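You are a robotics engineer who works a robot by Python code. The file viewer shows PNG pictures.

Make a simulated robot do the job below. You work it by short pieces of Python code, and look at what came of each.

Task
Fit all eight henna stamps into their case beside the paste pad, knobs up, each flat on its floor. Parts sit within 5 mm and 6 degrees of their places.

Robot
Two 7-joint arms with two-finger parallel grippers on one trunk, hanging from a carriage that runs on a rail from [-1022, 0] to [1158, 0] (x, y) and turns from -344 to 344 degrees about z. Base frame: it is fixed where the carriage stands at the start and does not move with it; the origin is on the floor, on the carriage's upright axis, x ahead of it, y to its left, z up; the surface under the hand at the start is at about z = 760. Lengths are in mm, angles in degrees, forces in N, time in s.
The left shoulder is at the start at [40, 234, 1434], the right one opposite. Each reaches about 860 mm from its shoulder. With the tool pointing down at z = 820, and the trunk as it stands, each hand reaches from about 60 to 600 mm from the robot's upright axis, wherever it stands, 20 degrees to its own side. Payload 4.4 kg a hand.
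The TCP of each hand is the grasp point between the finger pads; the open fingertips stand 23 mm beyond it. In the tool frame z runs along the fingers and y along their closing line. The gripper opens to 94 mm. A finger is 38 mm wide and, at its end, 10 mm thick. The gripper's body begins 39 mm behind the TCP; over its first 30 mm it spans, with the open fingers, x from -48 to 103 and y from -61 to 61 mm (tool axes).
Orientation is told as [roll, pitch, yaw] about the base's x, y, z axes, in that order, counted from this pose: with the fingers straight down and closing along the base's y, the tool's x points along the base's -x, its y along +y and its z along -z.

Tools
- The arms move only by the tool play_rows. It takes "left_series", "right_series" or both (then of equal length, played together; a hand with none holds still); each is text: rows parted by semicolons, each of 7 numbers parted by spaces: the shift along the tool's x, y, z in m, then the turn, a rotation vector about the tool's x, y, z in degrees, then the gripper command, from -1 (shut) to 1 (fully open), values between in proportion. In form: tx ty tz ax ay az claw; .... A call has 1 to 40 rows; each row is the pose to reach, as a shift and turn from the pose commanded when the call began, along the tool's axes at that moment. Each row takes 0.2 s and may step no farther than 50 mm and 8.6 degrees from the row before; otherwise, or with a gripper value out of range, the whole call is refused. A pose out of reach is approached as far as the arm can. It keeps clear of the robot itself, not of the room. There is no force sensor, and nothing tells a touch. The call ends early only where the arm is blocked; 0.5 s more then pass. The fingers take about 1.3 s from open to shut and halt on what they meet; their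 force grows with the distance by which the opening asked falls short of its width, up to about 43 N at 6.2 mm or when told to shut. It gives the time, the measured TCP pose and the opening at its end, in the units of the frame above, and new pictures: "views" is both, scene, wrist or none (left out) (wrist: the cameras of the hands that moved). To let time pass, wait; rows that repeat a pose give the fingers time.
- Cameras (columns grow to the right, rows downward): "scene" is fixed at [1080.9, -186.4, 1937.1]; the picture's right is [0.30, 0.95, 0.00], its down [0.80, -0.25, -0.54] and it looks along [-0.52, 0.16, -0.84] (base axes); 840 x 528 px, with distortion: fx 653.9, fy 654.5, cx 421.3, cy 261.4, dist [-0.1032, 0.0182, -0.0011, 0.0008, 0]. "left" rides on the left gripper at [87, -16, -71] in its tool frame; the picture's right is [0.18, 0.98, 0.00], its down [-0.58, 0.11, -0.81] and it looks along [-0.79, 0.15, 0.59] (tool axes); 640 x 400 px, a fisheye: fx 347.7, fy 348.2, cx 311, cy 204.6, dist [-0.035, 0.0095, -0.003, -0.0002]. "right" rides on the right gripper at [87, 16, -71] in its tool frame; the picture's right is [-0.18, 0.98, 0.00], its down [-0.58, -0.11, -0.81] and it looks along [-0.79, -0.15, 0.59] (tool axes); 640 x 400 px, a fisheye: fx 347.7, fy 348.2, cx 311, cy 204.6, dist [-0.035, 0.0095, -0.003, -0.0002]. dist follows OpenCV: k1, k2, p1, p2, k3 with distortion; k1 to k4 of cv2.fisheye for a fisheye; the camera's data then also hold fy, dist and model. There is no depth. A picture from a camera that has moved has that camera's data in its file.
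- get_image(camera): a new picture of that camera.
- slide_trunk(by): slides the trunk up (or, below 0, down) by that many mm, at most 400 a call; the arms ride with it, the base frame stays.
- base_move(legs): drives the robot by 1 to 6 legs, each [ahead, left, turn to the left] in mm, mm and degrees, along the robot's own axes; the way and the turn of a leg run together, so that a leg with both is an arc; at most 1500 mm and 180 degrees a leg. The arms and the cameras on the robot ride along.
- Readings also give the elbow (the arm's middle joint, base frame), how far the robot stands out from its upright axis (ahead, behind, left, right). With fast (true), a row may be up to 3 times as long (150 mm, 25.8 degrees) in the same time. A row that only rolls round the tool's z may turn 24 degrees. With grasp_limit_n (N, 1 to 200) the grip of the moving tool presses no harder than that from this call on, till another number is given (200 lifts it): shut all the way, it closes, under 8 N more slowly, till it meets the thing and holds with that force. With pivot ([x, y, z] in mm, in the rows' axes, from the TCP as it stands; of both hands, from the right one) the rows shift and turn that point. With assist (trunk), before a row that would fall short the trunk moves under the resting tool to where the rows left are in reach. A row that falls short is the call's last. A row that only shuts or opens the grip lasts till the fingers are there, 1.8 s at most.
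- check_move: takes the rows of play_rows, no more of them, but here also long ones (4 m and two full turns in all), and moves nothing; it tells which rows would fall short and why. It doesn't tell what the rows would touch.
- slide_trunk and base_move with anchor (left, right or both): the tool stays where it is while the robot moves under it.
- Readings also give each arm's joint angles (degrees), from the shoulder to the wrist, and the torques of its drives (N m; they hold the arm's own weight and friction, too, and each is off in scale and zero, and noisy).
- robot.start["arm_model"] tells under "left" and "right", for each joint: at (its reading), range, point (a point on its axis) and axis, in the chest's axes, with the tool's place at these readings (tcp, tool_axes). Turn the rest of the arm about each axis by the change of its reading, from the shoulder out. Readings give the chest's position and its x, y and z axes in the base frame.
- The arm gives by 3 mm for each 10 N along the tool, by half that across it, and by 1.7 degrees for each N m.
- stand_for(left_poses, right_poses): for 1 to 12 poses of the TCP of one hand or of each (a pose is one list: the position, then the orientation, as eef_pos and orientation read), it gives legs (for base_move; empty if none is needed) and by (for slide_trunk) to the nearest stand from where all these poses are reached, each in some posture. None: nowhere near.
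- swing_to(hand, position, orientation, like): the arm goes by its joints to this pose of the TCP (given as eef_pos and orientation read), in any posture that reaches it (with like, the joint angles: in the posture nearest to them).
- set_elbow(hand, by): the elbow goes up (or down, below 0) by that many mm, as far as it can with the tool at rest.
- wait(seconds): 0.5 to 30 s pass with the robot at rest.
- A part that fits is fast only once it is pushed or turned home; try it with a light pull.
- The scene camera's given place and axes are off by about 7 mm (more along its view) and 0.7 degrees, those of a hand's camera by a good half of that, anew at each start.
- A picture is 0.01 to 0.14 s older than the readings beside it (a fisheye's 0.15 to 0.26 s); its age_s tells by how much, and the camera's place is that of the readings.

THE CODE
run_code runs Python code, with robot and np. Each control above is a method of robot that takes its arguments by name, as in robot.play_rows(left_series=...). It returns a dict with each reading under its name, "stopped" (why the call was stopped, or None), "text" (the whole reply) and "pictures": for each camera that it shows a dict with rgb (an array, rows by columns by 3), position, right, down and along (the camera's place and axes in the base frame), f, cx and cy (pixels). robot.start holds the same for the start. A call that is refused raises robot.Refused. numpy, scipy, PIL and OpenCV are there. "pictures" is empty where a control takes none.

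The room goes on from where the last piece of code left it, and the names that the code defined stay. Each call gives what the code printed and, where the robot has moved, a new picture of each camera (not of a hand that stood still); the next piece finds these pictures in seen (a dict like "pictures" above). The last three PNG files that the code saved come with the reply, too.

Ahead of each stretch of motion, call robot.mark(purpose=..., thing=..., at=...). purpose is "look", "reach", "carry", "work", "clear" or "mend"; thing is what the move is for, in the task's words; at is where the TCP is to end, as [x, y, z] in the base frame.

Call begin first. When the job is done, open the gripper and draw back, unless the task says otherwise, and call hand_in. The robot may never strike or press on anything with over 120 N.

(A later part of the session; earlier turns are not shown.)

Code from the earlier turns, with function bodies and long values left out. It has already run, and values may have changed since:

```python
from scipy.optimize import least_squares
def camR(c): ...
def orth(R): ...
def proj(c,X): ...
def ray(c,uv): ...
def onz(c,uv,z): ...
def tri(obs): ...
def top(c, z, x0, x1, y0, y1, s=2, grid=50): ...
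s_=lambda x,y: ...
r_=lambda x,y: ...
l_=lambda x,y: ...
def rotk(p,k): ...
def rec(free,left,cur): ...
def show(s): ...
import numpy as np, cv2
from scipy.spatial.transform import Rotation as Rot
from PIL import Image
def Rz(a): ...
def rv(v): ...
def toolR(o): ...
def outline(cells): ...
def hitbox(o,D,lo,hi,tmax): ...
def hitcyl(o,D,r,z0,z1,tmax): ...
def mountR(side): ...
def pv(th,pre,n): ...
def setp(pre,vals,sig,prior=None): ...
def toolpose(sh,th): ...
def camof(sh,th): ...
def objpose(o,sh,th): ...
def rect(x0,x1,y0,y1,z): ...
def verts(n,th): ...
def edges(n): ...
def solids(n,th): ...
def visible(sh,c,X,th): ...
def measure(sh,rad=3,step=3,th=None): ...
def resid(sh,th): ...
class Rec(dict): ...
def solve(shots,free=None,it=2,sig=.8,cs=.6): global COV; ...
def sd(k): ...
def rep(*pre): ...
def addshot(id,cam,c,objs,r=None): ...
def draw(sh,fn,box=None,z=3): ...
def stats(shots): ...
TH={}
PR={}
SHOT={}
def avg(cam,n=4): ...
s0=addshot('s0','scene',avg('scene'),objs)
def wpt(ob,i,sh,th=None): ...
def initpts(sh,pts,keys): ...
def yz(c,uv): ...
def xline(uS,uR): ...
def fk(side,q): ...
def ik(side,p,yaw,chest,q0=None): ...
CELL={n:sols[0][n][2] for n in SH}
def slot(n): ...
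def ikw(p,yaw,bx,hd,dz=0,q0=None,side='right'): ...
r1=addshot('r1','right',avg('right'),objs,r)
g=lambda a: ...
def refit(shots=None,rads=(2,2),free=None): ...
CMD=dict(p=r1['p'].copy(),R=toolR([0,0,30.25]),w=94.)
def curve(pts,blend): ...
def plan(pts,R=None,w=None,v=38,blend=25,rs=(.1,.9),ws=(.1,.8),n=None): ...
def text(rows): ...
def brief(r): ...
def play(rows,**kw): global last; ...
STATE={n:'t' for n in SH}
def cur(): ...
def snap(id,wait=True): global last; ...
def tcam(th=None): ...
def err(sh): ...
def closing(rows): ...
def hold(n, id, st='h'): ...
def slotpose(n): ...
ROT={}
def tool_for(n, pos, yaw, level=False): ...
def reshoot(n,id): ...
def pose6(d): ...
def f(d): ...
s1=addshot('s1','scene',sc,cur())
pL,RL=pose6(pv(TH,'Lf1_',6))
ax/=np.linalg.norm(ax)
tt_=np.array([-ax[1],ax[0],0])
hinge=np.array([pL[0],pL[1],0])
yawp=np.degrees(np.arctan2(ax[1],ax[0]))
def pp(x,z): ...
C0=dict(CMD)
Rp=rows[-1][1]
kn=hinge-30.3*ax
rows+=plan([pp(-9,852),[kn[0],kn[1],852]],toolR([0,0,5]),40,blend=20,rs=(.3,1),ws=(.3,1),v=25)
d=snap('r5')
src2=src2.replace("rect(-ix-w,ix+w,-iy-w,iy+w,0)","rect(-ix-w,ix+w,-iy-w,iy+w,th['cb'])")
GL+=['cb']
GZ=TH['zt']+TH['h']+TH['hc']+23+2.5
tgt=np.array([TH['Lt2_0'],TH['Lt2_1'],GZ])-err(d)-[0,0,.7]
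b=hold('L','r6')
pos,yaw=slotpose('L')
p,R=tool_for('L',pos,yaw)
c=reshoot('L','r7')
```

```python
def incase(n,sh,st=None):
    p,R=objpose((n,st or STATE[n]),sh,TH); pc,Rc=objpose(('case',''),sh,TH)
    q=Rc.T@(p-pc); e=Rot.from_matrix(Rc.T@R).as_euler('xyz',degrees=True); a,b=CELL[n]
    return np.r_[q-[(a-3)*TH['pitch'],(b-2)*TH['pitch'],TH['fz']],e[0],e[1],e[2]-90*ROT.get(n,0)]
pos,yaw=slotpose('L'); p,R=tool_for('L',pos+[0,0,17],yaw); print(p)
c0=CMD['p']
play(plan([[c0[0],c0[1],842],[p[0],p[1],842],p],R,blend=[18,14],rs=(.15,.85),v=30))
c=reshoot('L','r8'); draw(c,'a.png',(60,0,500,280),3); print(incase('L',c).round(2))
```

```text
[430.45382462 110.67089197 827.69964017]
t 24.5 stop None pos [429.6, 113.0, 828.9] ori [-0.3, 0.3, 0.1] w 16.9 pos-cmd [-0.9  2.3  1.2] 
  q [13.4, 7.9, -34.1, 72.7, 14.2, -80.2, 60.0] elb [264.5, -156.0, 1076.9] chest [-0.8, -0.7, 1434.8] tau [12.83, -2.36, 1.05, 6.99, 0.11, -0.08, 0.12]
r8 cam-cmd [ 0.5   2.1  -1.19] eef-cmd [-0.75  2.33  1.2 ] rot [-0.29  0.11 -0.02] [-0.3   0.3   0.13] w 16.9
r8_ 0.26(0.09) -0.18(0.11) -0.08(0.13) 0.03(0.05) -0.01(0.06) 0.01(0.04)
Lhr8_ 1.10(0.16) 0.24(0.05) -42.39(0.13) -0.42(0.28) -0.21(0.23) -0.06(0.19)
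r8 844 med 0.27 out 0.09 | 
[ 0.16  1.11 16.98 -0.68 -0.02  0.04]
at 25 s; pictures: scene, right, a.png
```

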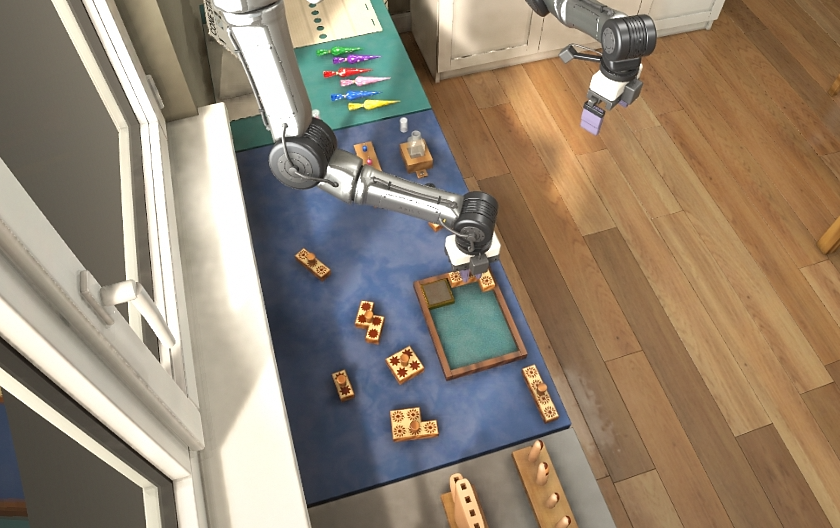

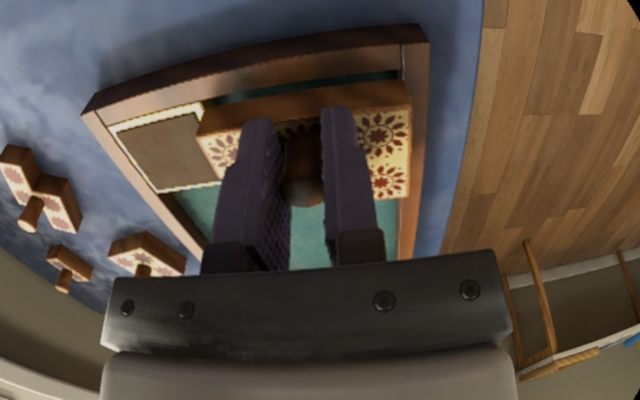

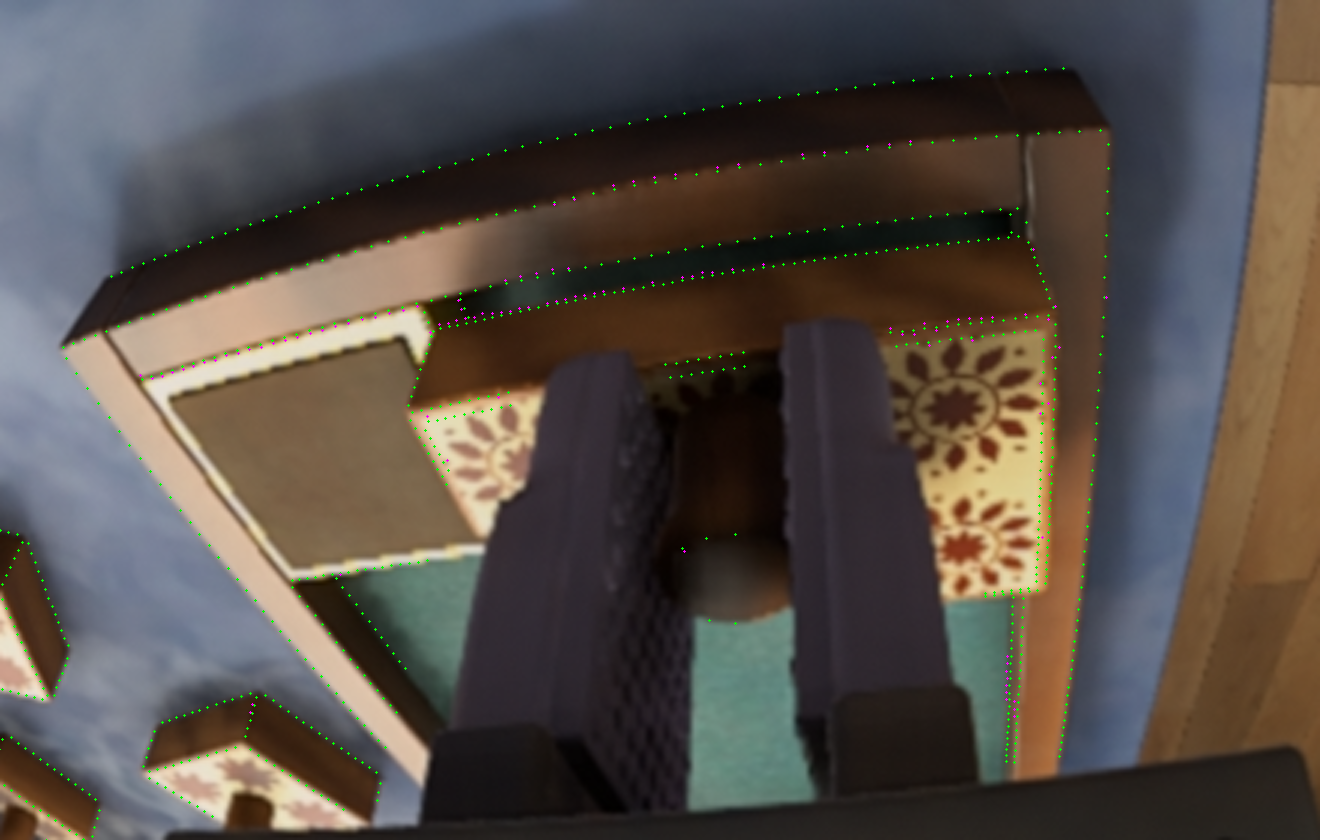

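```python
def lower(n,sh,aim=(0,0,0),dz=-.3,id=None):
    e=incase(n,sh); dxy=Rz(TH['case_2'])@np.array([aim[0]-e[0],aim[1]-e[1],0]); c0=CMD['p'].copy(); H=e[2]-dz
    dy=aim[2]-e[5]; R=Rz(dy if abs(dy)>.25 else 0)@CMD['R']; print('correct',dxy.round(2),round(dy,2),'down',round(H,1))
    zs=[.08*H,.25*H,.47*H,.69*H,.88*H,H]
    rows=[(c0+dxy-[0,0,z],R,0.) for z in zs]
    play(rows); s=reshoot(n,id); print('in case',incase(n,s).round(2)); return s
refit(None,(2,)); print(incase('L',c).round(2)); rep('pitch','gap','ix','iy','padx','pady','fz','rz')
e=lower('L',c,(-.3,.4,0),id='r9'); draw(e,'a.png',(60,0,500,280),3)
```

```text
[ 0.18  1.13 16.88 -0.66 -0.06  0.03]
pitch 27.90(0.06)
gap 0.83(0.03)
ix 98.44(0.22)
iy 70.80(0.14)
padx -43.27(0.75)
pady -14.63(0.38)
fz 9.17(0.40)
rz 21.35(0.17)
correct [-0.48 -0.73  0.  ] -0.03 down 17.2
t 26.3 stop None pos [429.3, 109.7, 812.1] ori [-0.3, 0.3, 0.1] w 16.9 pos-cmd [-0.7 -0.2  1.6] 
  q [13.6, 7.3, -34.1, 69.1, 14.0, -77.2, 59.4] elb [266.8, -151.1, 1077.4] chest [-0.9, -0.8, 1434.9] tau [12.35, -2.38, 1.19, 5.08, -0.11, 0.21, 0.14]
r9 cam-cmd [ 1.17  0.91 -0.1 ] eef-cmd [-0.68 -0.24  1.58] rot [-0.13  0.21  0.04] [-0.3   0.3   0.13] w 16.9
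r9_ -0.15(0.09) -0.04(0.10) 0.62(0.12) -0.01(0.05) -0.03(0.06) -0.02(0.04)
Lhr9_ 1.05(0.20) 0.26(0.07) -42.09(0.16) -0.57(0.31) -0.67(0.23) -0.02(0.22)
r9 729 med 0.25 out 0.07 | 
in case [-0.22 -0.63  1.   -0.8  -0.45  0.02]
at 27 s; pictures: scene, right, a.png
```

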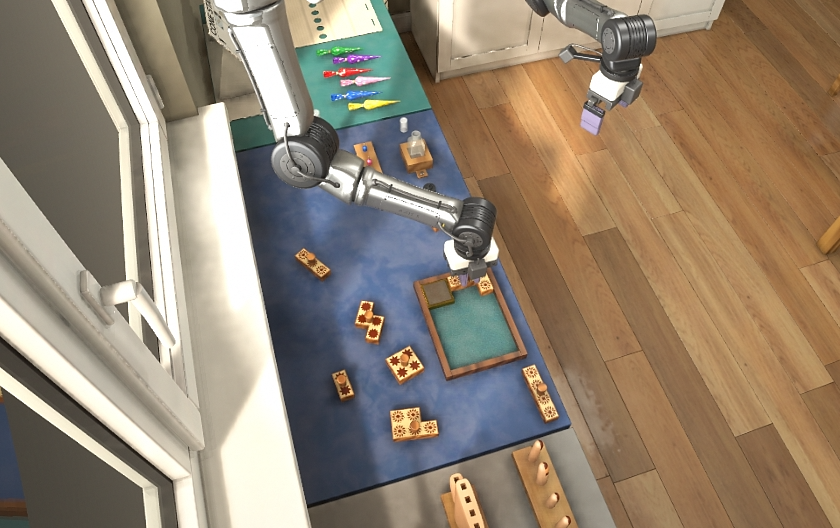

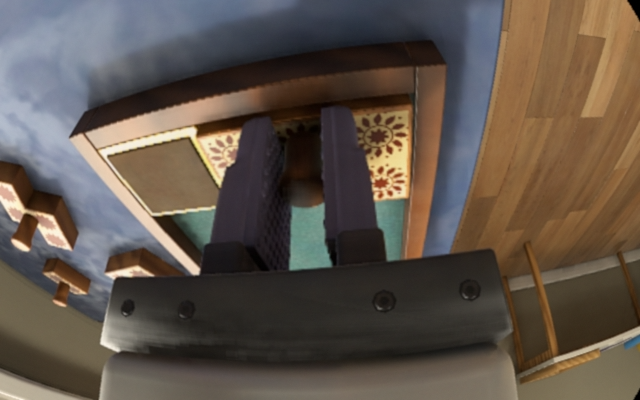

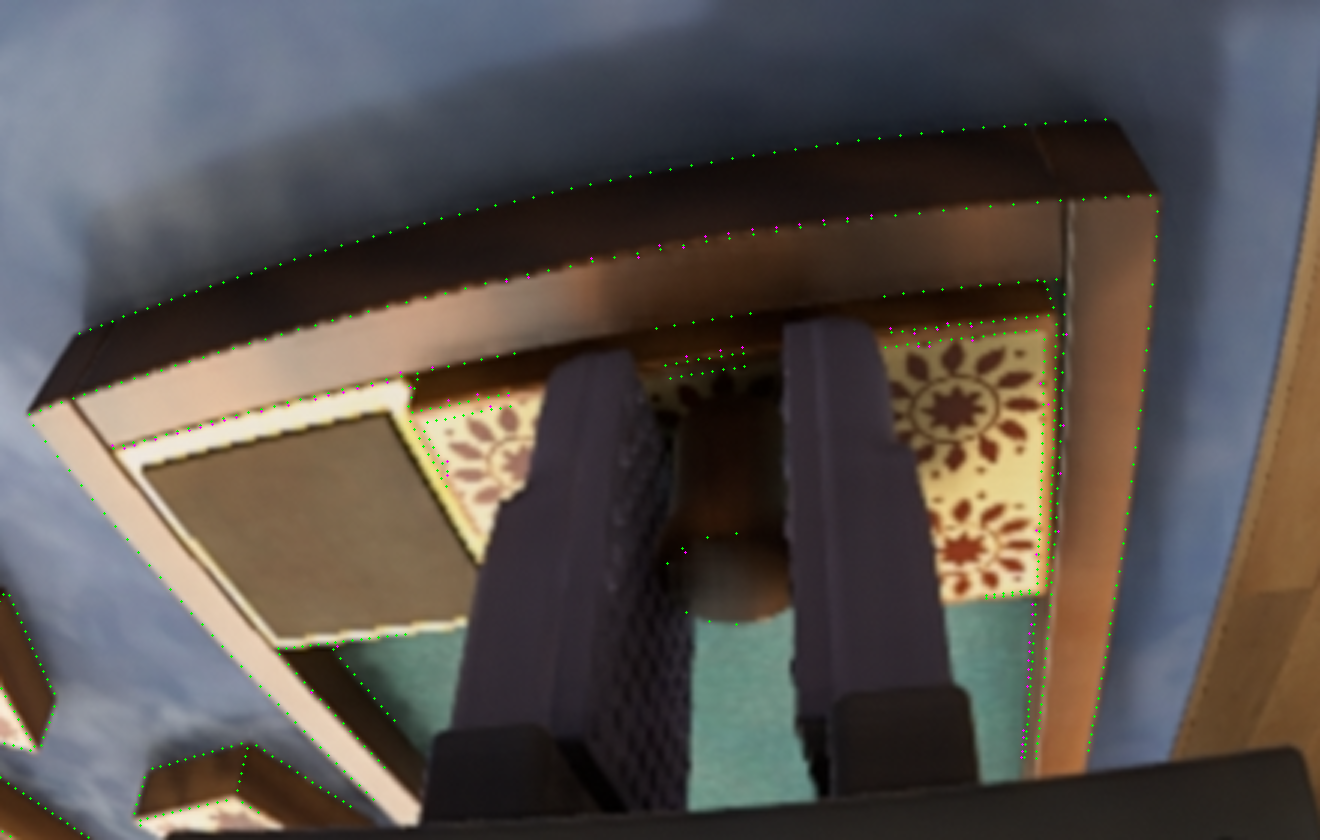

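```python
HD=30.25; CH=np.array([0,0,1435.])
def jac(q):
    p,R,_=fk('right',q); J=np.zeros((6,7))
    for i in range(7):
        d=np.zeros(7); d[i]=.01; p2,R2,_=fk('right',q+d); J[:3,i]=(p2-p)/.01; J[3:,i]=Rot.from_matrix(R2@R.T).as_rotvec(degrees=True)/.01
    return p,R,J
def track(q,poses,hd=None,ch=None,W=np.ones(7)):
    hd=HD if hd is None else hd; ch=CH if ch is None else ch; q=np.array(q,float); out=[]
    for p,R in poses:
        pl=Rz(-hd)@(p-ch); Rl=Rz(-hd)@R
        for it in range(3):
            a,B,J=jac(q); e=np.r_[pl-a,Rot.from_matrix(Rl@B.T).as_rotvec(degrees=True)]
            q=q+W*(np.linalg.pinv(J*W)@e)
        out.append((q.copy(),Rz(hd)@fk('right',q)[2][3]+ch))
    return out
def line(p0,y0,p1,y1,n=15): return [(np.array(p0)+(np.array(p1)-np.array(p0))*t,toolR([0,0,y0+(y1-y0)*t])) for t in np.linspace(0,1,n)]
o=track(r1['q'],line(r1['p'],30,[249,-41,895],10)+line([249,-41,895],10,[249,-41,851],10,4)); print(o[-1][0].round(1),o[-1][1].round(),SHOT['r2']['q'])
o=track(SHOT['r3']['q'],line(SHOT['r3']['p'],10,SHOT['r4']['p'],0)); print(o[-1][0].round(1),o[-1][1].round(),SHOT['r4']['q'])
o=track(SHOT['r4']['q'],line(SHOT['r4']['p'],0,SHOT['r5']['p'],5)); print(o[-1][0].round(1),o[-1][1].round(),SHOT['r5']['q'])
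o=track(SHOT['r9']['q'],line(SHOT['r9']['p'],0,[295,-189,850],31)); print('I3',o[-1][0].round(1),o[-1][1].round())
# the family of postures at the I3 stamp and at the present pose
def family(p,yaw,q0,hd=None,ch=None,rng=range(-80,41,10)):
    hd=HD if hd is None else hd; ch=CH if ch is None else ch
    pl=Rz(-hd)@(np.array(p,float)-ch); T=toolR([0,0,yaw-hd]); res=[]
    for q3 in rng:
        def f(q):
            a,R,_=fk('right',q); return np.r_[a-pl,Rot.from_matrix(R@T.T).as_rotvec(degrees=True)*5,(q[2]-q3)*5]
        s=least_squares(f,q0); res.append(s.x); print(s.x.round(),round(s.cost,1),(Rz(hd)@fk('right',s.x)[2][3]+ch).round())
    return res
family([295,-189,850],31,o[-1][0]); print(); _=family(SHOT['r9']['p'],0,SHOT['r9']['q'],rng=range(-40,41,15))
```

```text
[-23.1  16.4 -27.9 109.8   2.6 -81.9  51.8] [  98. -320. 1090.] [-17.0, 25.2, -39.1, 110.1, 7.5, -80.9, 63.9]
[ 13.1   8.5 -33.9  73.9  14.5 -80.5  60. ] [ 267. -160. 1078.] [13.1, 8.5, -33.7, 74.2, 14.5, -81.1, 60.2]
[-13.   17.5 -40.8 105.9   4.3 -84.6  68.5] [ 149. -292. 1076.] [-13.0, 17.5, -41.0, 106.0, 4.1, -84.9, 68.7]
I3 [-25.1  47.1 -33.6 111.7  20.8 -63.9  43. ] [ 207. -454. 1182.]
[  8.  60. -80. 112.  21. -54.  72.] 0.0 [ 339. -433. 1226.]
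[  0.  59. -70. 112.  21. -56.  67.] 0.0 [ 317. -442. 1218.]
[ -7.  57. -60. 112.  21. -58.  61.] 0.0 [ 293. -449. 1210.]
[-15.  55. -50. 112.  21. -60.  55.] 0.0 [ 265. -454. 1201.]
[-21.  51. -40. 112.  21. -62.  48.] 0.0 [ 232. -456. 1190.]
[-27.  45. -30. 112.  20. -65.  40.] 0.0 [ 192. -452. 1177.]
[-32.  37. -20. 112.  19. -68.  30.] 0.0 [ 146. -439. 1161.]
[-35.  27. -10. 112.  17. -72.  19.] 0.0 [  94. -411. 1143.]
[-36.  16.  -0. 112.  13. -75.   5.] 0.0 [  44. -365. 1125.]
[-35.   4.  10. 112.   9. -78.  -9.] 0.0 [   5. -302. 1111.]
[-32.  -8.  20. 112.   4. -79. -23.] 0.0 [ -16. -233. 1103.]
[-27. -18.  30. 112.  -1. -80. -35.] 0.0 [ -19. -167. 1101.]
[-21. -26.  40. 112.  -4. -79. -46.] 0.0 [  -9. -110. 1103.]

[ 16.  10. -40.  69.  18. -76.  63.] 0.0 [ 283. -160. 1083.]
[ 11.   3. -25.  69.   7. -78.  53.] 0.0 [ 239. -136. 1072.]
[  8.  -6. -10.  69.  -5. -78.  42.] 0.0 [ 200. -101. 1071.]
[  8. -16.   5.  69. -17. -76.  31.] 0.0 [ 171.  -58. 1081.]
[ 10. -24.  20.  69. -27. -72.  22.] 0.0 [ 155.  -14. 1099.]
[ 14. -31.  35.  69. -37. -67.  13.] 0.0 [ 152.   25. 1122.]
at 27 s; pictures: none, as the robot has not moved
```

```python
cS=camof(s0,TH)
s1im=s1['im']
Image.fromarray(np.clip(s1im[0:190,120:380],0,255).astype(np.uint8)).resize((1300,950),Image.BICUBIC).save('a.png')
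Image.fromarray(np.clip(s0['im'][0:190,120:380],0,255).astype(np.uint8)).resize((1300,950),Image.BICUBIC).save('b.png')
print('sill end',onz(cS,[(225,103),(198,107),(200,118),(167,122)],935).round())
print('sign base',onz(cS,[(238,118),(293,107),(270,10)],760).round())
for z in (900,950,1000,1050): print(z,onz(cS,[(222,25),(210,25)],z).round().tolist())
print('bottle',onz(cS,[(322,152)],785).round(),[onz(cS,[(316,112)],z).round().tolist() for z in (840,880,920)])
```

```text
sill end [[ -62. -287.  935.]
 [ -69. -346.  935.]
 [ -33. -346.  935.]
 [ -44. -417.  935.]]
sign base [[-197. -280.  760.]
 [-193. -139.  760.]
 [-615. -130.  760.]]
900 [[-390.0, -264.0, 900.0], [-401.0, -293.0, 900.0]]
950 [[-319.0, -260.0, 950.0], [-329.0, -288.0, 950.0]]
1000 [[-248.0, -256.0, 1000.0], [-257.0, -283.0, 1000.0]]
1050 [[-177.0, -253.0, 1050.0], [-186.0, -278.0, 1050.0]]
bottle [[   4. -102.  785.]] [[[-73.0, -93.0, 840.0]], [[-31.0, -97.0, 880.0]], [[11.0, -100.0, 920.0]]]
at 27 s; pictures: a.png, b.png
```

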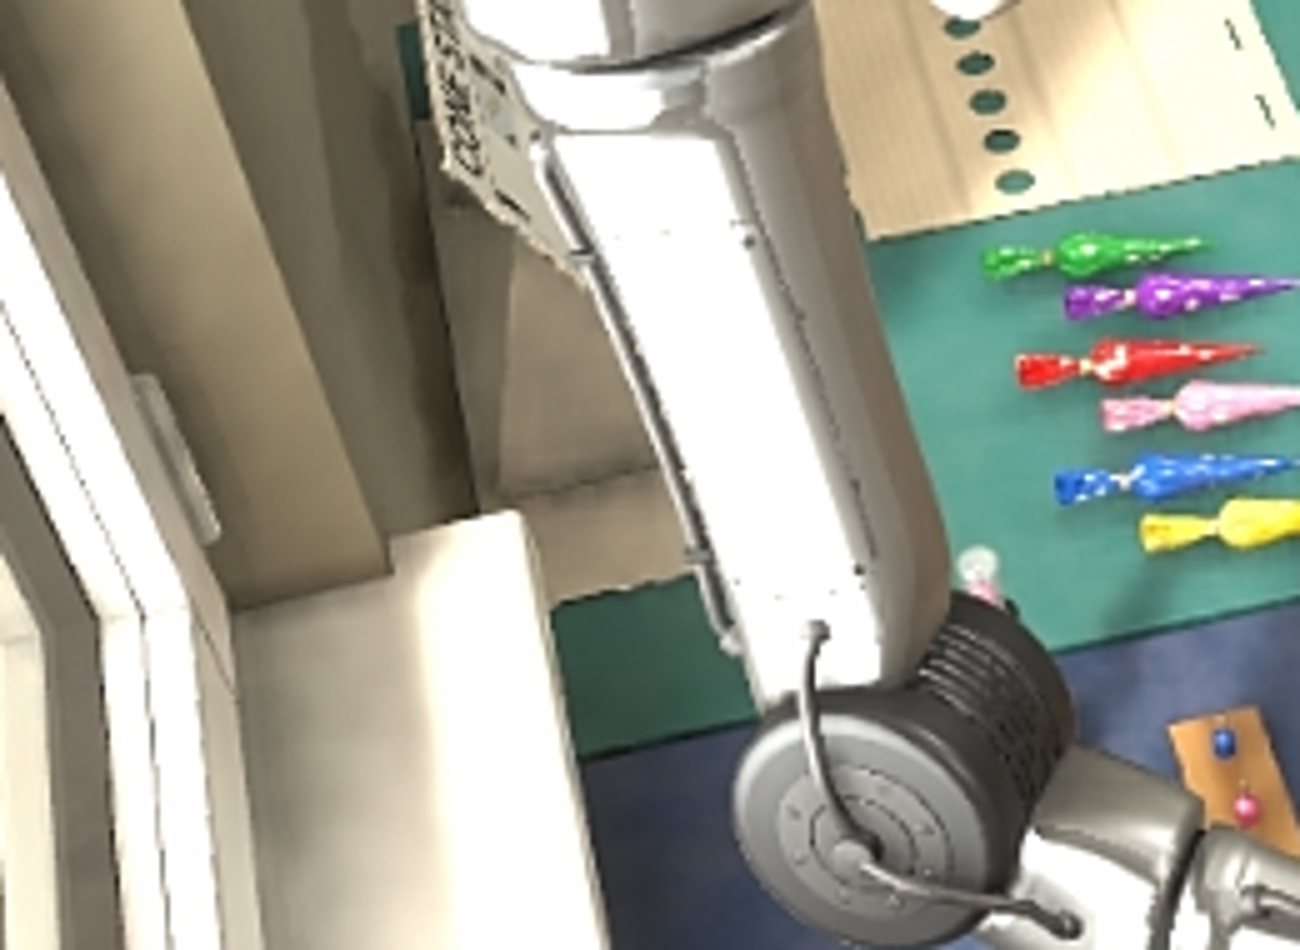

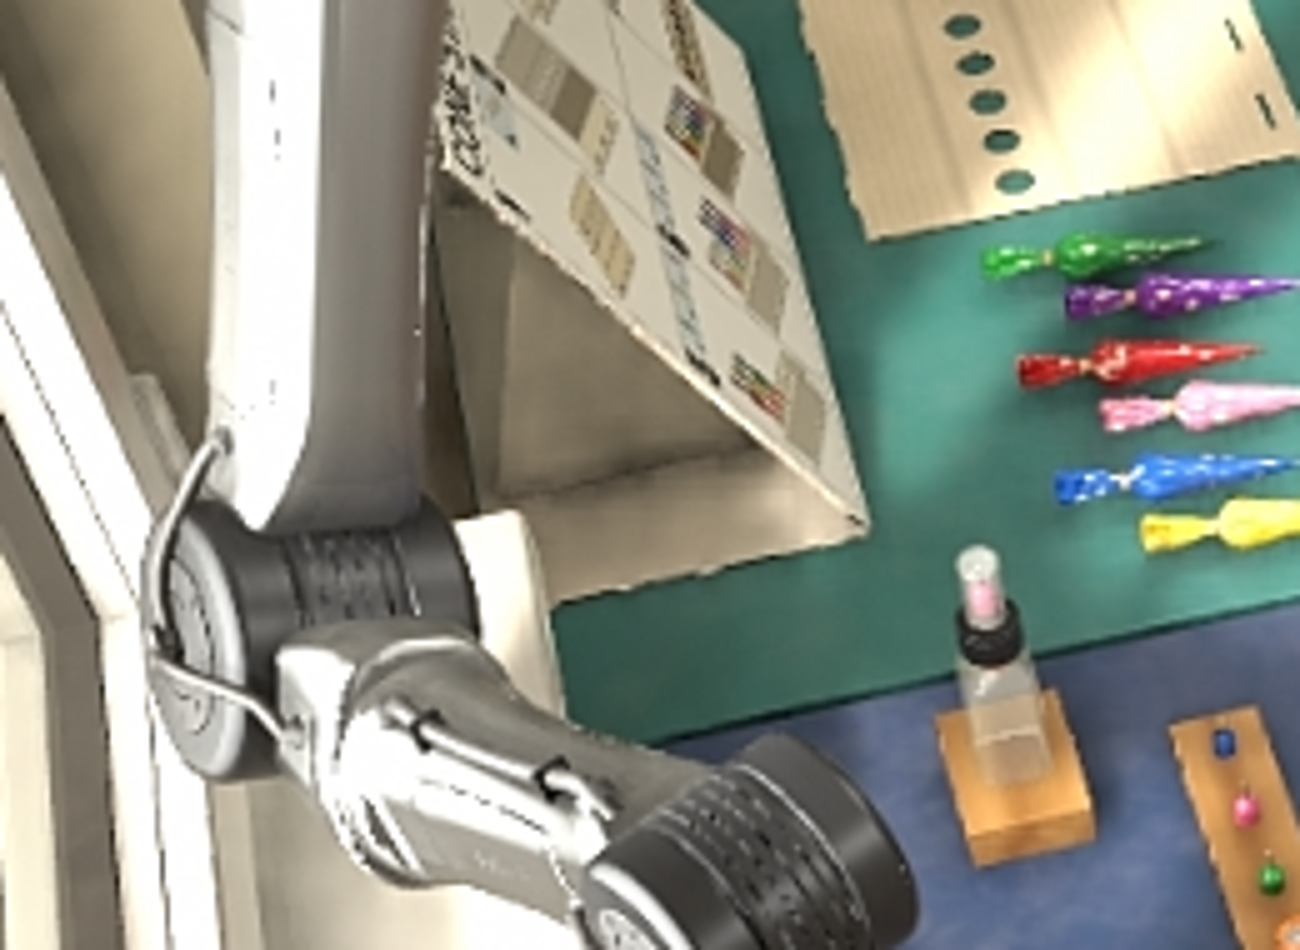

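```python
def posture(p,yaw,q3,q0,hd=None,ch=None):
    hd=HD if hd is None else hd; ch=CH if ch is None else ch
    pl=Rz(-hd)@(np.array(p,float)-ch); T=toolR([0,0,yaw-hd])
    def f(q):
        a,R,_=fk('right',q); return np.r_[a-pl,Rot.from_matrix(R@T.T).as_rotvec(degrees=True)*5,(q[2]-q3)*5]
    return least_squares(f,q0).x
pI=np.array([TH['I3t_0'],TH['I3t_1'],860]); print(pI)
qa=track(SHOT['r9']['q'],line(SHOT['r9']['p'],0,SHOT['r9']['p']+[0,0,60],0,4))[-1][0]
for q3 in (14,19):
    qb=posture(pI,31,q3,[-35,4,10,112,9,-78,-9]); print('q3',q3,qb.round(1))
    for t in np.linspace(0,1,7):
        p,R,pts=fk('right',qa+(qb-qa)*t); print('  ',(Rz(HD)@p+CH).round(),(Rz(HD)@pts[3]+CH).round(),'tilt',round(np.degrees(np.arccos(-R[2,2])),1))
    q=qb; cp,cy=pI,31
    for nm,p,y in (('I3 grasp',pI-[0,0,58],31),('I3 place',slot('I3')+[0,0,812],0),('S',[462,-107,803],-28),('S place',slot('S')+[0,0,812],0),('X',[259,122,803],20),('X place',slot('X')+[0,0,812],0)):
        o=track(q,line(cp,cy,p,y)); q=o[-1][0]; cp,cy=p,y; print('  ',nm,q.round(),o[-1][1].round(),'min elbow y',round(min(x[1][1] for x in o)))
```

```text
[ 294.68344586 -187.88788066  860.        ]
q3 14 [-34.3  -1.3  14.  113.8   6.9 -80.1 -14.3]
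   [430. 110. 871.] [ 267. -170. 1077.] tilt 0.0
   [405.  88. 864.] [ 222. -186. 1066.] tilt 4.8
   [385.  55. 857.] [ 176. -204. 1061.] tilt 7.9
   [366.   9. 851.] [ 129. -222. 1062.] tilt 8.9
   [346. -47. 848.] [  82. -240. 1071.] tilt 8.0
   [ 322. -114.  849.] [  36. -258. 1086.] tilt 5.0
code26:13: RuntimeWarning: invalid value encountered in arccos
  p,R,pts=fk('right',qa+(qb-qa)*t); print('  ',(Rz(HD)@p+CH).round(),(Rz(HD)@pts[3]+CH).round(),'tilt',round(np.degrees(np.arccos(-R[2,2])),1))
   [ 295. -188.  860.] [  -8. -275. 1108.] tilt nan
   I3 grasp [-31.  -1.  14. 102.   6. -71. -15.] [   7. -267. 1099.] min elbow y -275
   I3 place [ 14. -14.  15.  64. -18. -75.  24.] [ 211.  -49. 1089.] min elbow y -267
   S [  0. -11.  31.  83. -10. -78.  29.] [ 151. -120. 1064.] min elbow y -120
   S place [ 18. -16.  14.  56. -20. -72.  28.] [ 227.  -27. 1101.] min elbow y -120
   X [-14. -26.  -3.  82. -27. -71.  17.] [  28.  -67. 1100.] min elbow y -67
   X place [ 26. -11.  16.  45. -18. -69.  27.] [ 286.  -31. 1118.] min elbow y -67
q3 19 [-32.5  -7.2  19.  113.8   4.4 -80.8 -21.3]
   [430. 110. 871.] [ 267. -170. 1077.] tilt 0.0
   [408.  95. 868.] [ 221. -180. 1065.] tilt 5.5
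   [390.  65. 864.] [ 173. -192. 1060.] tilt 8.9
   [374.  21. 858.] [ 125. -204. 1061.] tilt 10.2
   [354. -37. 853.] [  76. -216. 1069.] tilt 9.2
   [ 328. -108.  852.] [  28. -228. 1083.] tilt 5.7
   [ 295. -188.  860.] [ -17. -239. 1105.] tilt 0.0
   I3 grasp [-30.  -6.  19. 102.   4. -72. -22.] [-1.000e+00 -2.340e+02  1.096e+03] min elbow y -239
   I3 place [ 15. -17.  20.  64. -22. -74.  20.] [ 206.  -33. 1094.] min elbow y -234
   S [  3. -14.  36.  83. -13. -77.  25.] [ 152.  -98. 1069.] min elbow y -98
   S place [ 19. -19.  20.  56. -25. -71.  25.] [ 222.  -14. 1106.] min elbow y -98
   X [-14. -30.   3.  82. -31. -68.  11.] [  19.  -43. 1113.] min elbow y -43
   X place [ 27. -13.  22.  45. -23. -68.  25.] [ 282.  -21. 1121.] min elbow y -43
at 27 s; pictures: none, as the robot has not moved
```

```python
def release(n,sh,nudge=(0,0),up=58,wo=30,then=None,R=None,w=40):
    C0=dict(CMD); rows=[]; p=CMD['p']+[nudge[0],nudge[1],0]
    if np.hypot(*nudge)>0: rows+=[(p,CMD['R'],0.)]
    rows+=[(p,CMD['R'],wo)]
    e=incase(n,sh); q,_=objpose((n,STATE[n]),sh,TH)
    STATE[n]='p'; setp(n+'p_',[q[0]+nudge[0],q[1]+nudge[1],e[5]+TH['case_2']+90*ROT.get(n,0)],[.7,.7,.7])
    CMD.update(p=p,w=wo)
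    if then is None: rows+=plan([p+[0,0,up]],None,w,v=30,ws=(.5,1))
    else: rows+=plan([p+[0,0,up]]+then,R,w,blend=[25,25],rs=(.2,.85),ws=(.2,.6))
    CMD.update(C0); return rows
robot.mark(purpose='clear',thing='L-shaped henna stamp',at=[float(x) for x in CMD['p']+[0,1,58]])
play(release('L',e,(0,1.0)))
pI=np.array([TH['I3t_0'],TH['I3t_1'],852]); yI=TH['I3t_2']
qb=posture(pI,yI,16,[-35,4,10,112,9,-78,-9]); print(qb.round(1))
robot.mark(purpose='reach',thing='three-cell bar henna stamp',at=[float(pI[0]),float(pI[1]),802])
last=robot.swing_to(hand='right',position=[float(x) for x in pI],orientation=[0,0,float(yI)],like=[float(x) for x in qb])
CMD.update(p=pI.copy(),R=toolR([0,0,yI])); brief(last)
d=snap('r10'); refit([d],(5,4,3,2),lambda k:k[:-1] in('r10_',)); refit([d],(2,2),lambda k:k[:-1] in('r10_','I3t_')); rep('r10_','I3t_'); draw(d,'a.png',(0,0,640,300),2)
```

```text
t 28.6 stop None pos [429.1, 110.8, 867.9] ori [-0.1, 0.0, 0.1] w 39.5 pos-cmd [-0.9 -0.1 -0.6] 
  q [12.2, 9.3, -33.1, 81.7, 14.3, -87.3, 60.9] elb [260.4, -168.2, 1076.4] chest [-0.8, -0.8, 1434.8] tau [12.79, -2.28, 1.68, 6.57, 0.24, -0.1, 0.12]
[-33.3  -3.8  16.  112.2   5.8 -79.2 -17.4]
t 31.0 stop None pos [294.2, -187.8, 852.3] ori [0.3, -0.1, 31.0] w 39.5 pos-cmd [-0.5  0.1  0.3] 
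  q [-33.5, -2.9, 15.2, 112.3, 6.3, -79.2, -16.4] elb [-10.0, -265.2, 1105.7] chest [-0.8, -0.6, 1434.8] tau [-2.69, 0.32, -0.06, 6.26, 0.09, -0.22, 0.22]
r10 cam-cmd [ 1.08  0.68 -0.51] eef-cmd [-0.48  0.29  0.1 ] rot [ 0.19 -0.06 -0.1 ] [ 0.    0.   -0.15] w 39.5
r10_ 0.08(0.40) 0.28(0.31) -0.17(0.26) -0.04(0.05) -0.00(0.07) -0.03(0.07)
I3t_ 294.37(0.36) -187.52(0.29) 30.80(0.14)
at 32 s; pictures: scene, right, a.png
```

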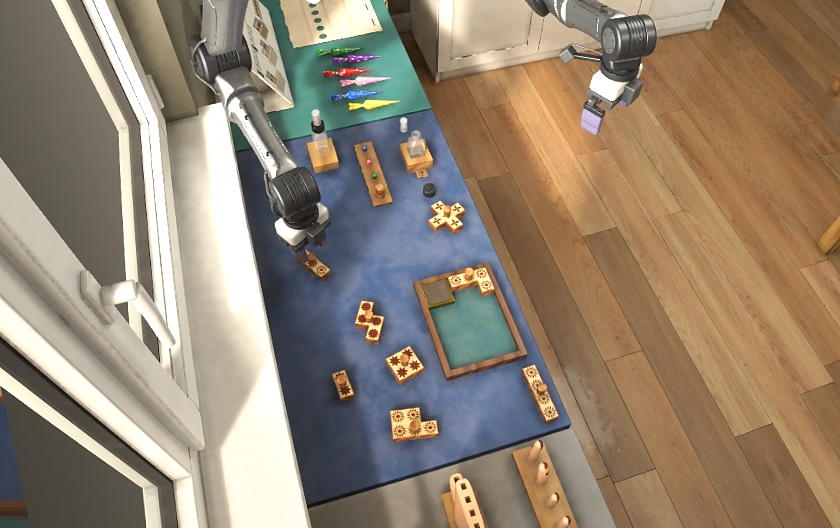

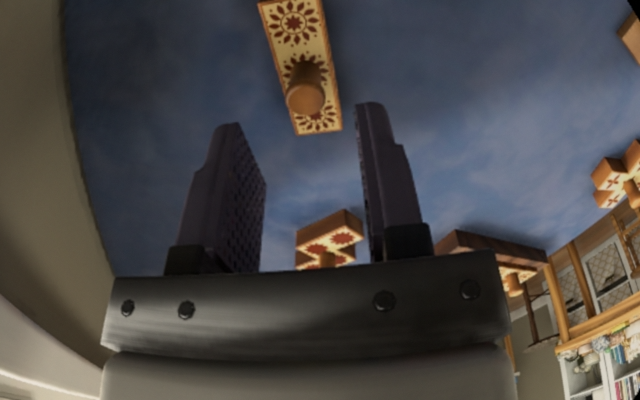

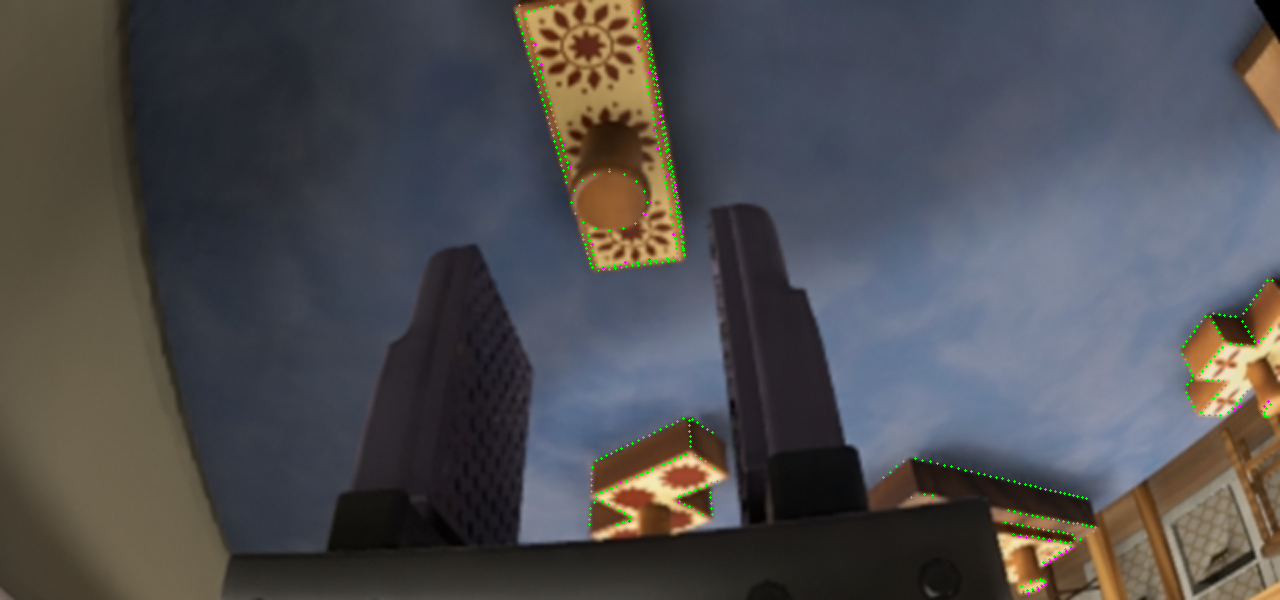

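```python
PR['fz']=(10,.4); TH['fz']=10
def gz(): return TH['zt']+TH['h']+TH['hc']+23+3
def grip(n,id):
    b=hold(n,id); refit([b],(4,3,2),lambda k:k[:-1] in (id+'_',n+STATE[n]+'_')); rep(id+'_',n+STATE[n]+'_'); stats([b])
    assert 15<b['w']<19; return b
def carry(n,id,zc=42,zh=21.5,aim=(0,0),blend=(22,12),v=32,rs=(.15,.8)):
    pos,yaw=slotpose(n); p,R=tool_for(n,pos+[aim[0],aim[1],zh],yaw); c0=CMD['p']; z=p[2]-zh+zc
    robot.mark(purpose='carry',thing=NAME[n],at=[float(x) for x in p-[0,0,zh]])
    play(plan([[c0[0],c0[1],z],[p[0],p[1],z],p],R,blend=list(blend),rs=rs,v=v))
    assert last['right_grip_width']>14,'lost'
    s=reshoot(n,id); print('in case',incase(n,s).round(2)); return s
NAME=dict(L='L-shaped henna stamp',I3='three-cell bar henna stamp',S='S-shaped henna stamp',X='cross-shaped henna stamp',O='square henna stamp',P='P-shaped henna stamp',I4='four-cell bar henna stamp',I2='two-cell henna stamp')
tgt=np.array([TH['I3t_0'],TH['I3t_1'],gz()])-err(d)
play(closing(plan([tgt],toolR([0,0,TH['I3t_2']]),30,v=20)),grasp_limit_n=15)
b=grip('I3','r11'); draw(b,'b.png',(100,0,540,260),3)
c=carry('I3','r12')
refit([c],(3,2),lambda k:k[:-1] in ('r12_','I3hr12_','Lp_'))
print(incase('I3',c).round(2),'L',incase('L',c).round(2)); draw(c,'a.png',(100,0,540,280),3)
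```

```text
t 34.1 stop None pos [294.3, -187.9, 801.7] ori [0.0, 0.0, 31.1] w 16.8 pos-cmd [ 0.2  0.2 -1.9] 
  q [-31.0, -2.4, 14.6, 101.9, 6.0, -71.4, -16.6] elb [2.9, -259.9, 1097.1] chest [-0.8, -0.8, 1434.7] tau [-2.61, 0.94, 0.03, 6.37, 0.26, -0.13, 0.12]
r11 cam-cmd [ 1.04  0.59 -2.16] eef-cmd [ 0.21  0.23 -1.93] rot [ 0.11 -0.01  0.37] [0.09 0.05 0.3 ] w 16.8
r11_ 0.18(0.47) -0.17(0.70) -0.35(0.46) -0.04(0.08) 0.02(0.08) -0.03(0.09)
I3hr11_ 0.62(0.23) 0.03(0.22) -42.91(0.43) 0.33(0.36) -0.30(0.35) 0.41(0.31)
r11 298 med 0.31 out 0.08 | 
t 38.7 stop None pos [485.9, 82.0, 834.0] ori [0.1, 0.0, -0.3] w 16.8 pos-cmd [-0.4 -0.9  0.2] 
  q [11.8, -10.4, 5.6, 69.6, -11.5, -80.8, 28.9] elb [213.8, -74.5, 1079.3] chest [-1.3, -0.8, 1432.6] tau [13.02, -4.5, -2.52, 6.62, 0.17, -0.03, 0.17]
r12 cam-cmd [1.53 0.91 0.54] eef-cmd [-0.78 -1.01  0.02] rot [-0.06 -0.07  0.15] [ 0.1  -0.    0.11] w 16.8
r12_ -0.42(0.05) -0.34(0.07) -0.11(0.07) 0.06(0.03) 0.05(0.04) 0.23(0.03)
I3hr12_ 0.70(0.19) 0.08(0.17) -42.92(0.25) 0.67(0.37) -0.27(0.32) 0.33(0.25)
r12 1037 med 0.34 out 0.19 | 
in case [-0.1  -0.26 21.57  0.74 -0.26  0.27]
[-0.12  0.07 21.57  0.64 -0.24  0.16] L [-0.23  1.31  0.    0.    0.   -0.05]
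at 39 s; pictures: scene, right, b.png, a.png
```

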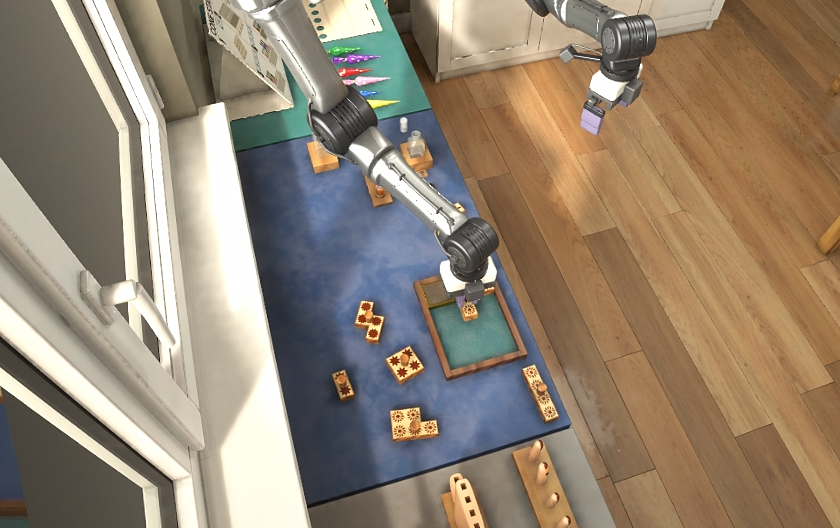

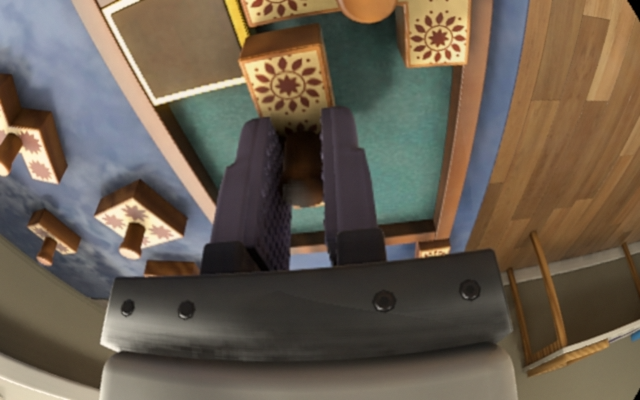

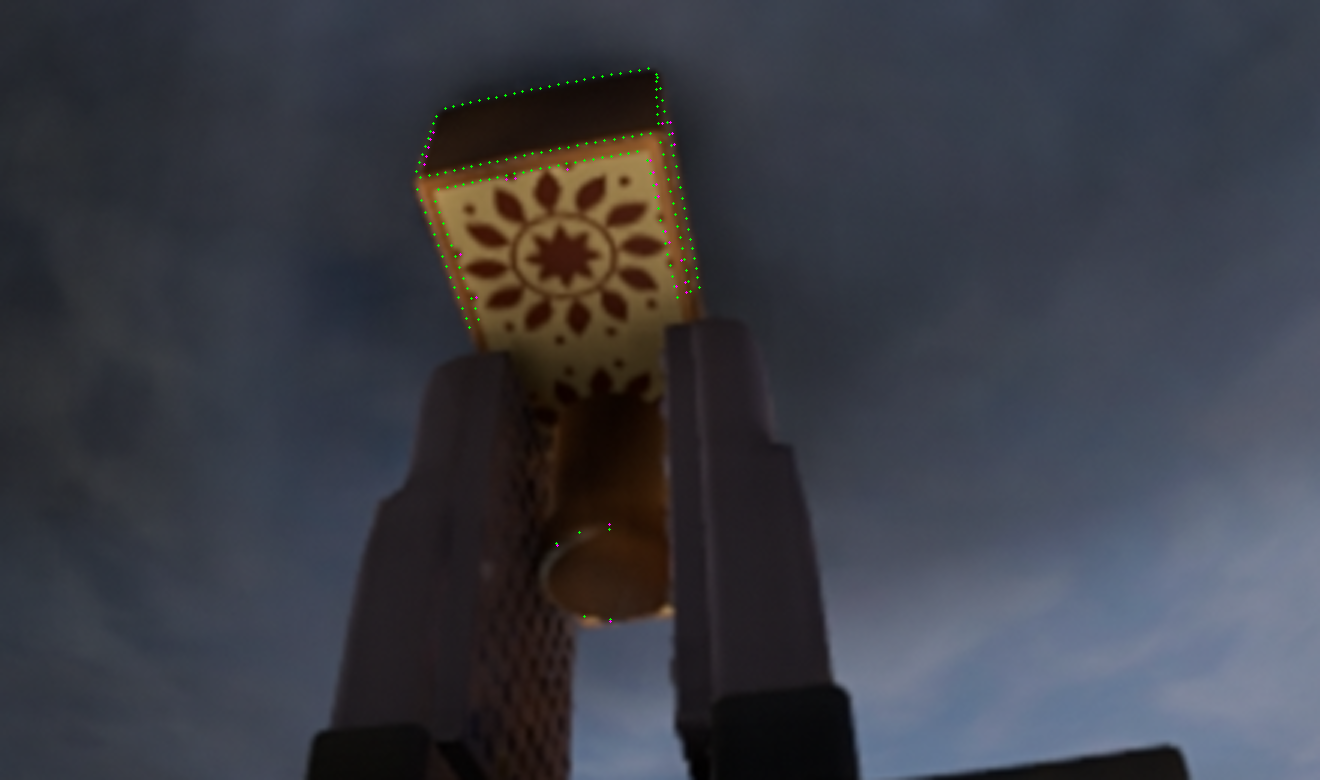

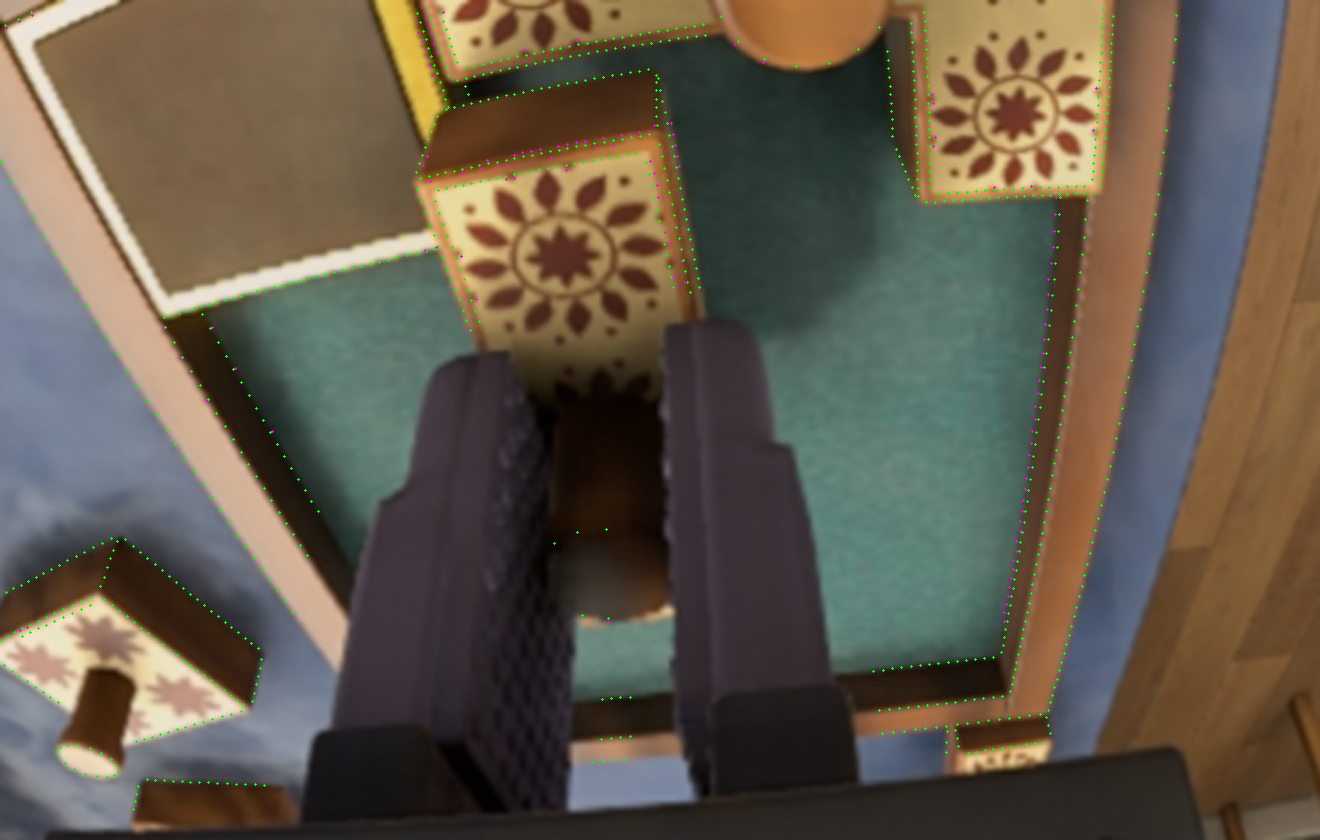

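```python
e=lower('I3',c,(-.3,-.2,0),dz=-.5,id='r13')
refit([c,e],(3,2),lambda k:k[:-1] in ('r12_','I3hr12_','r13_','I3hr13_','Lp_'))
print(incase('I3',e).round(2),'L',incase('L',e).round(2)); draw(e,'a.png',(100,0,540,280),3)
```

```text
correct [-0.18 -0.27  0.  ] -0.16 down 22.1
t 40.7 stop None pos [486.4, 83.5, 813.5] ori [0.1, 0.0, -0.3] w 16.8 pos-cmd [0.3 0.9 1.8] 
  q [13.0, -9.9, 5.9, 64.0, -11.3, -76.4, 29.5] elb [219.2, -76.5, 1078.5] chest [-1.3, -0.8, 1432.6] tau [14.15, -3.61, -2.28, 6.54, 0.24, -0.05, 0.13]
r13 cam-cmd [1.87 2.05 0.07] eef-cmd [0.3  0.86 1.89] rot [-0.05 -0.11  0.18] [ 0.1  -0.    0.11] w 16.8
r13_ -0.35(0.04) -0.33(0.04) -0.26(0.05) -0.07(0.03) 0.04(0.05) 0.08(0.02)
I3hr13_ 0.92(0.27) 0.11(0.21) -43.05(0.26) 0.66(0.43) -0.50(0.44) 0.29(0.27)
r13 943 med 0.26 out 0.10 | 
in case [ 0.49  0.42 -0.31  0.62 -0.52  0.1 ]
[ 0.47  0.44 -0.32  0.6  -0.51  0.09] L [-0.27  1.33  0.    0.    0.   -0.02]
at 41 s; pictures: scene, right, a.png
```

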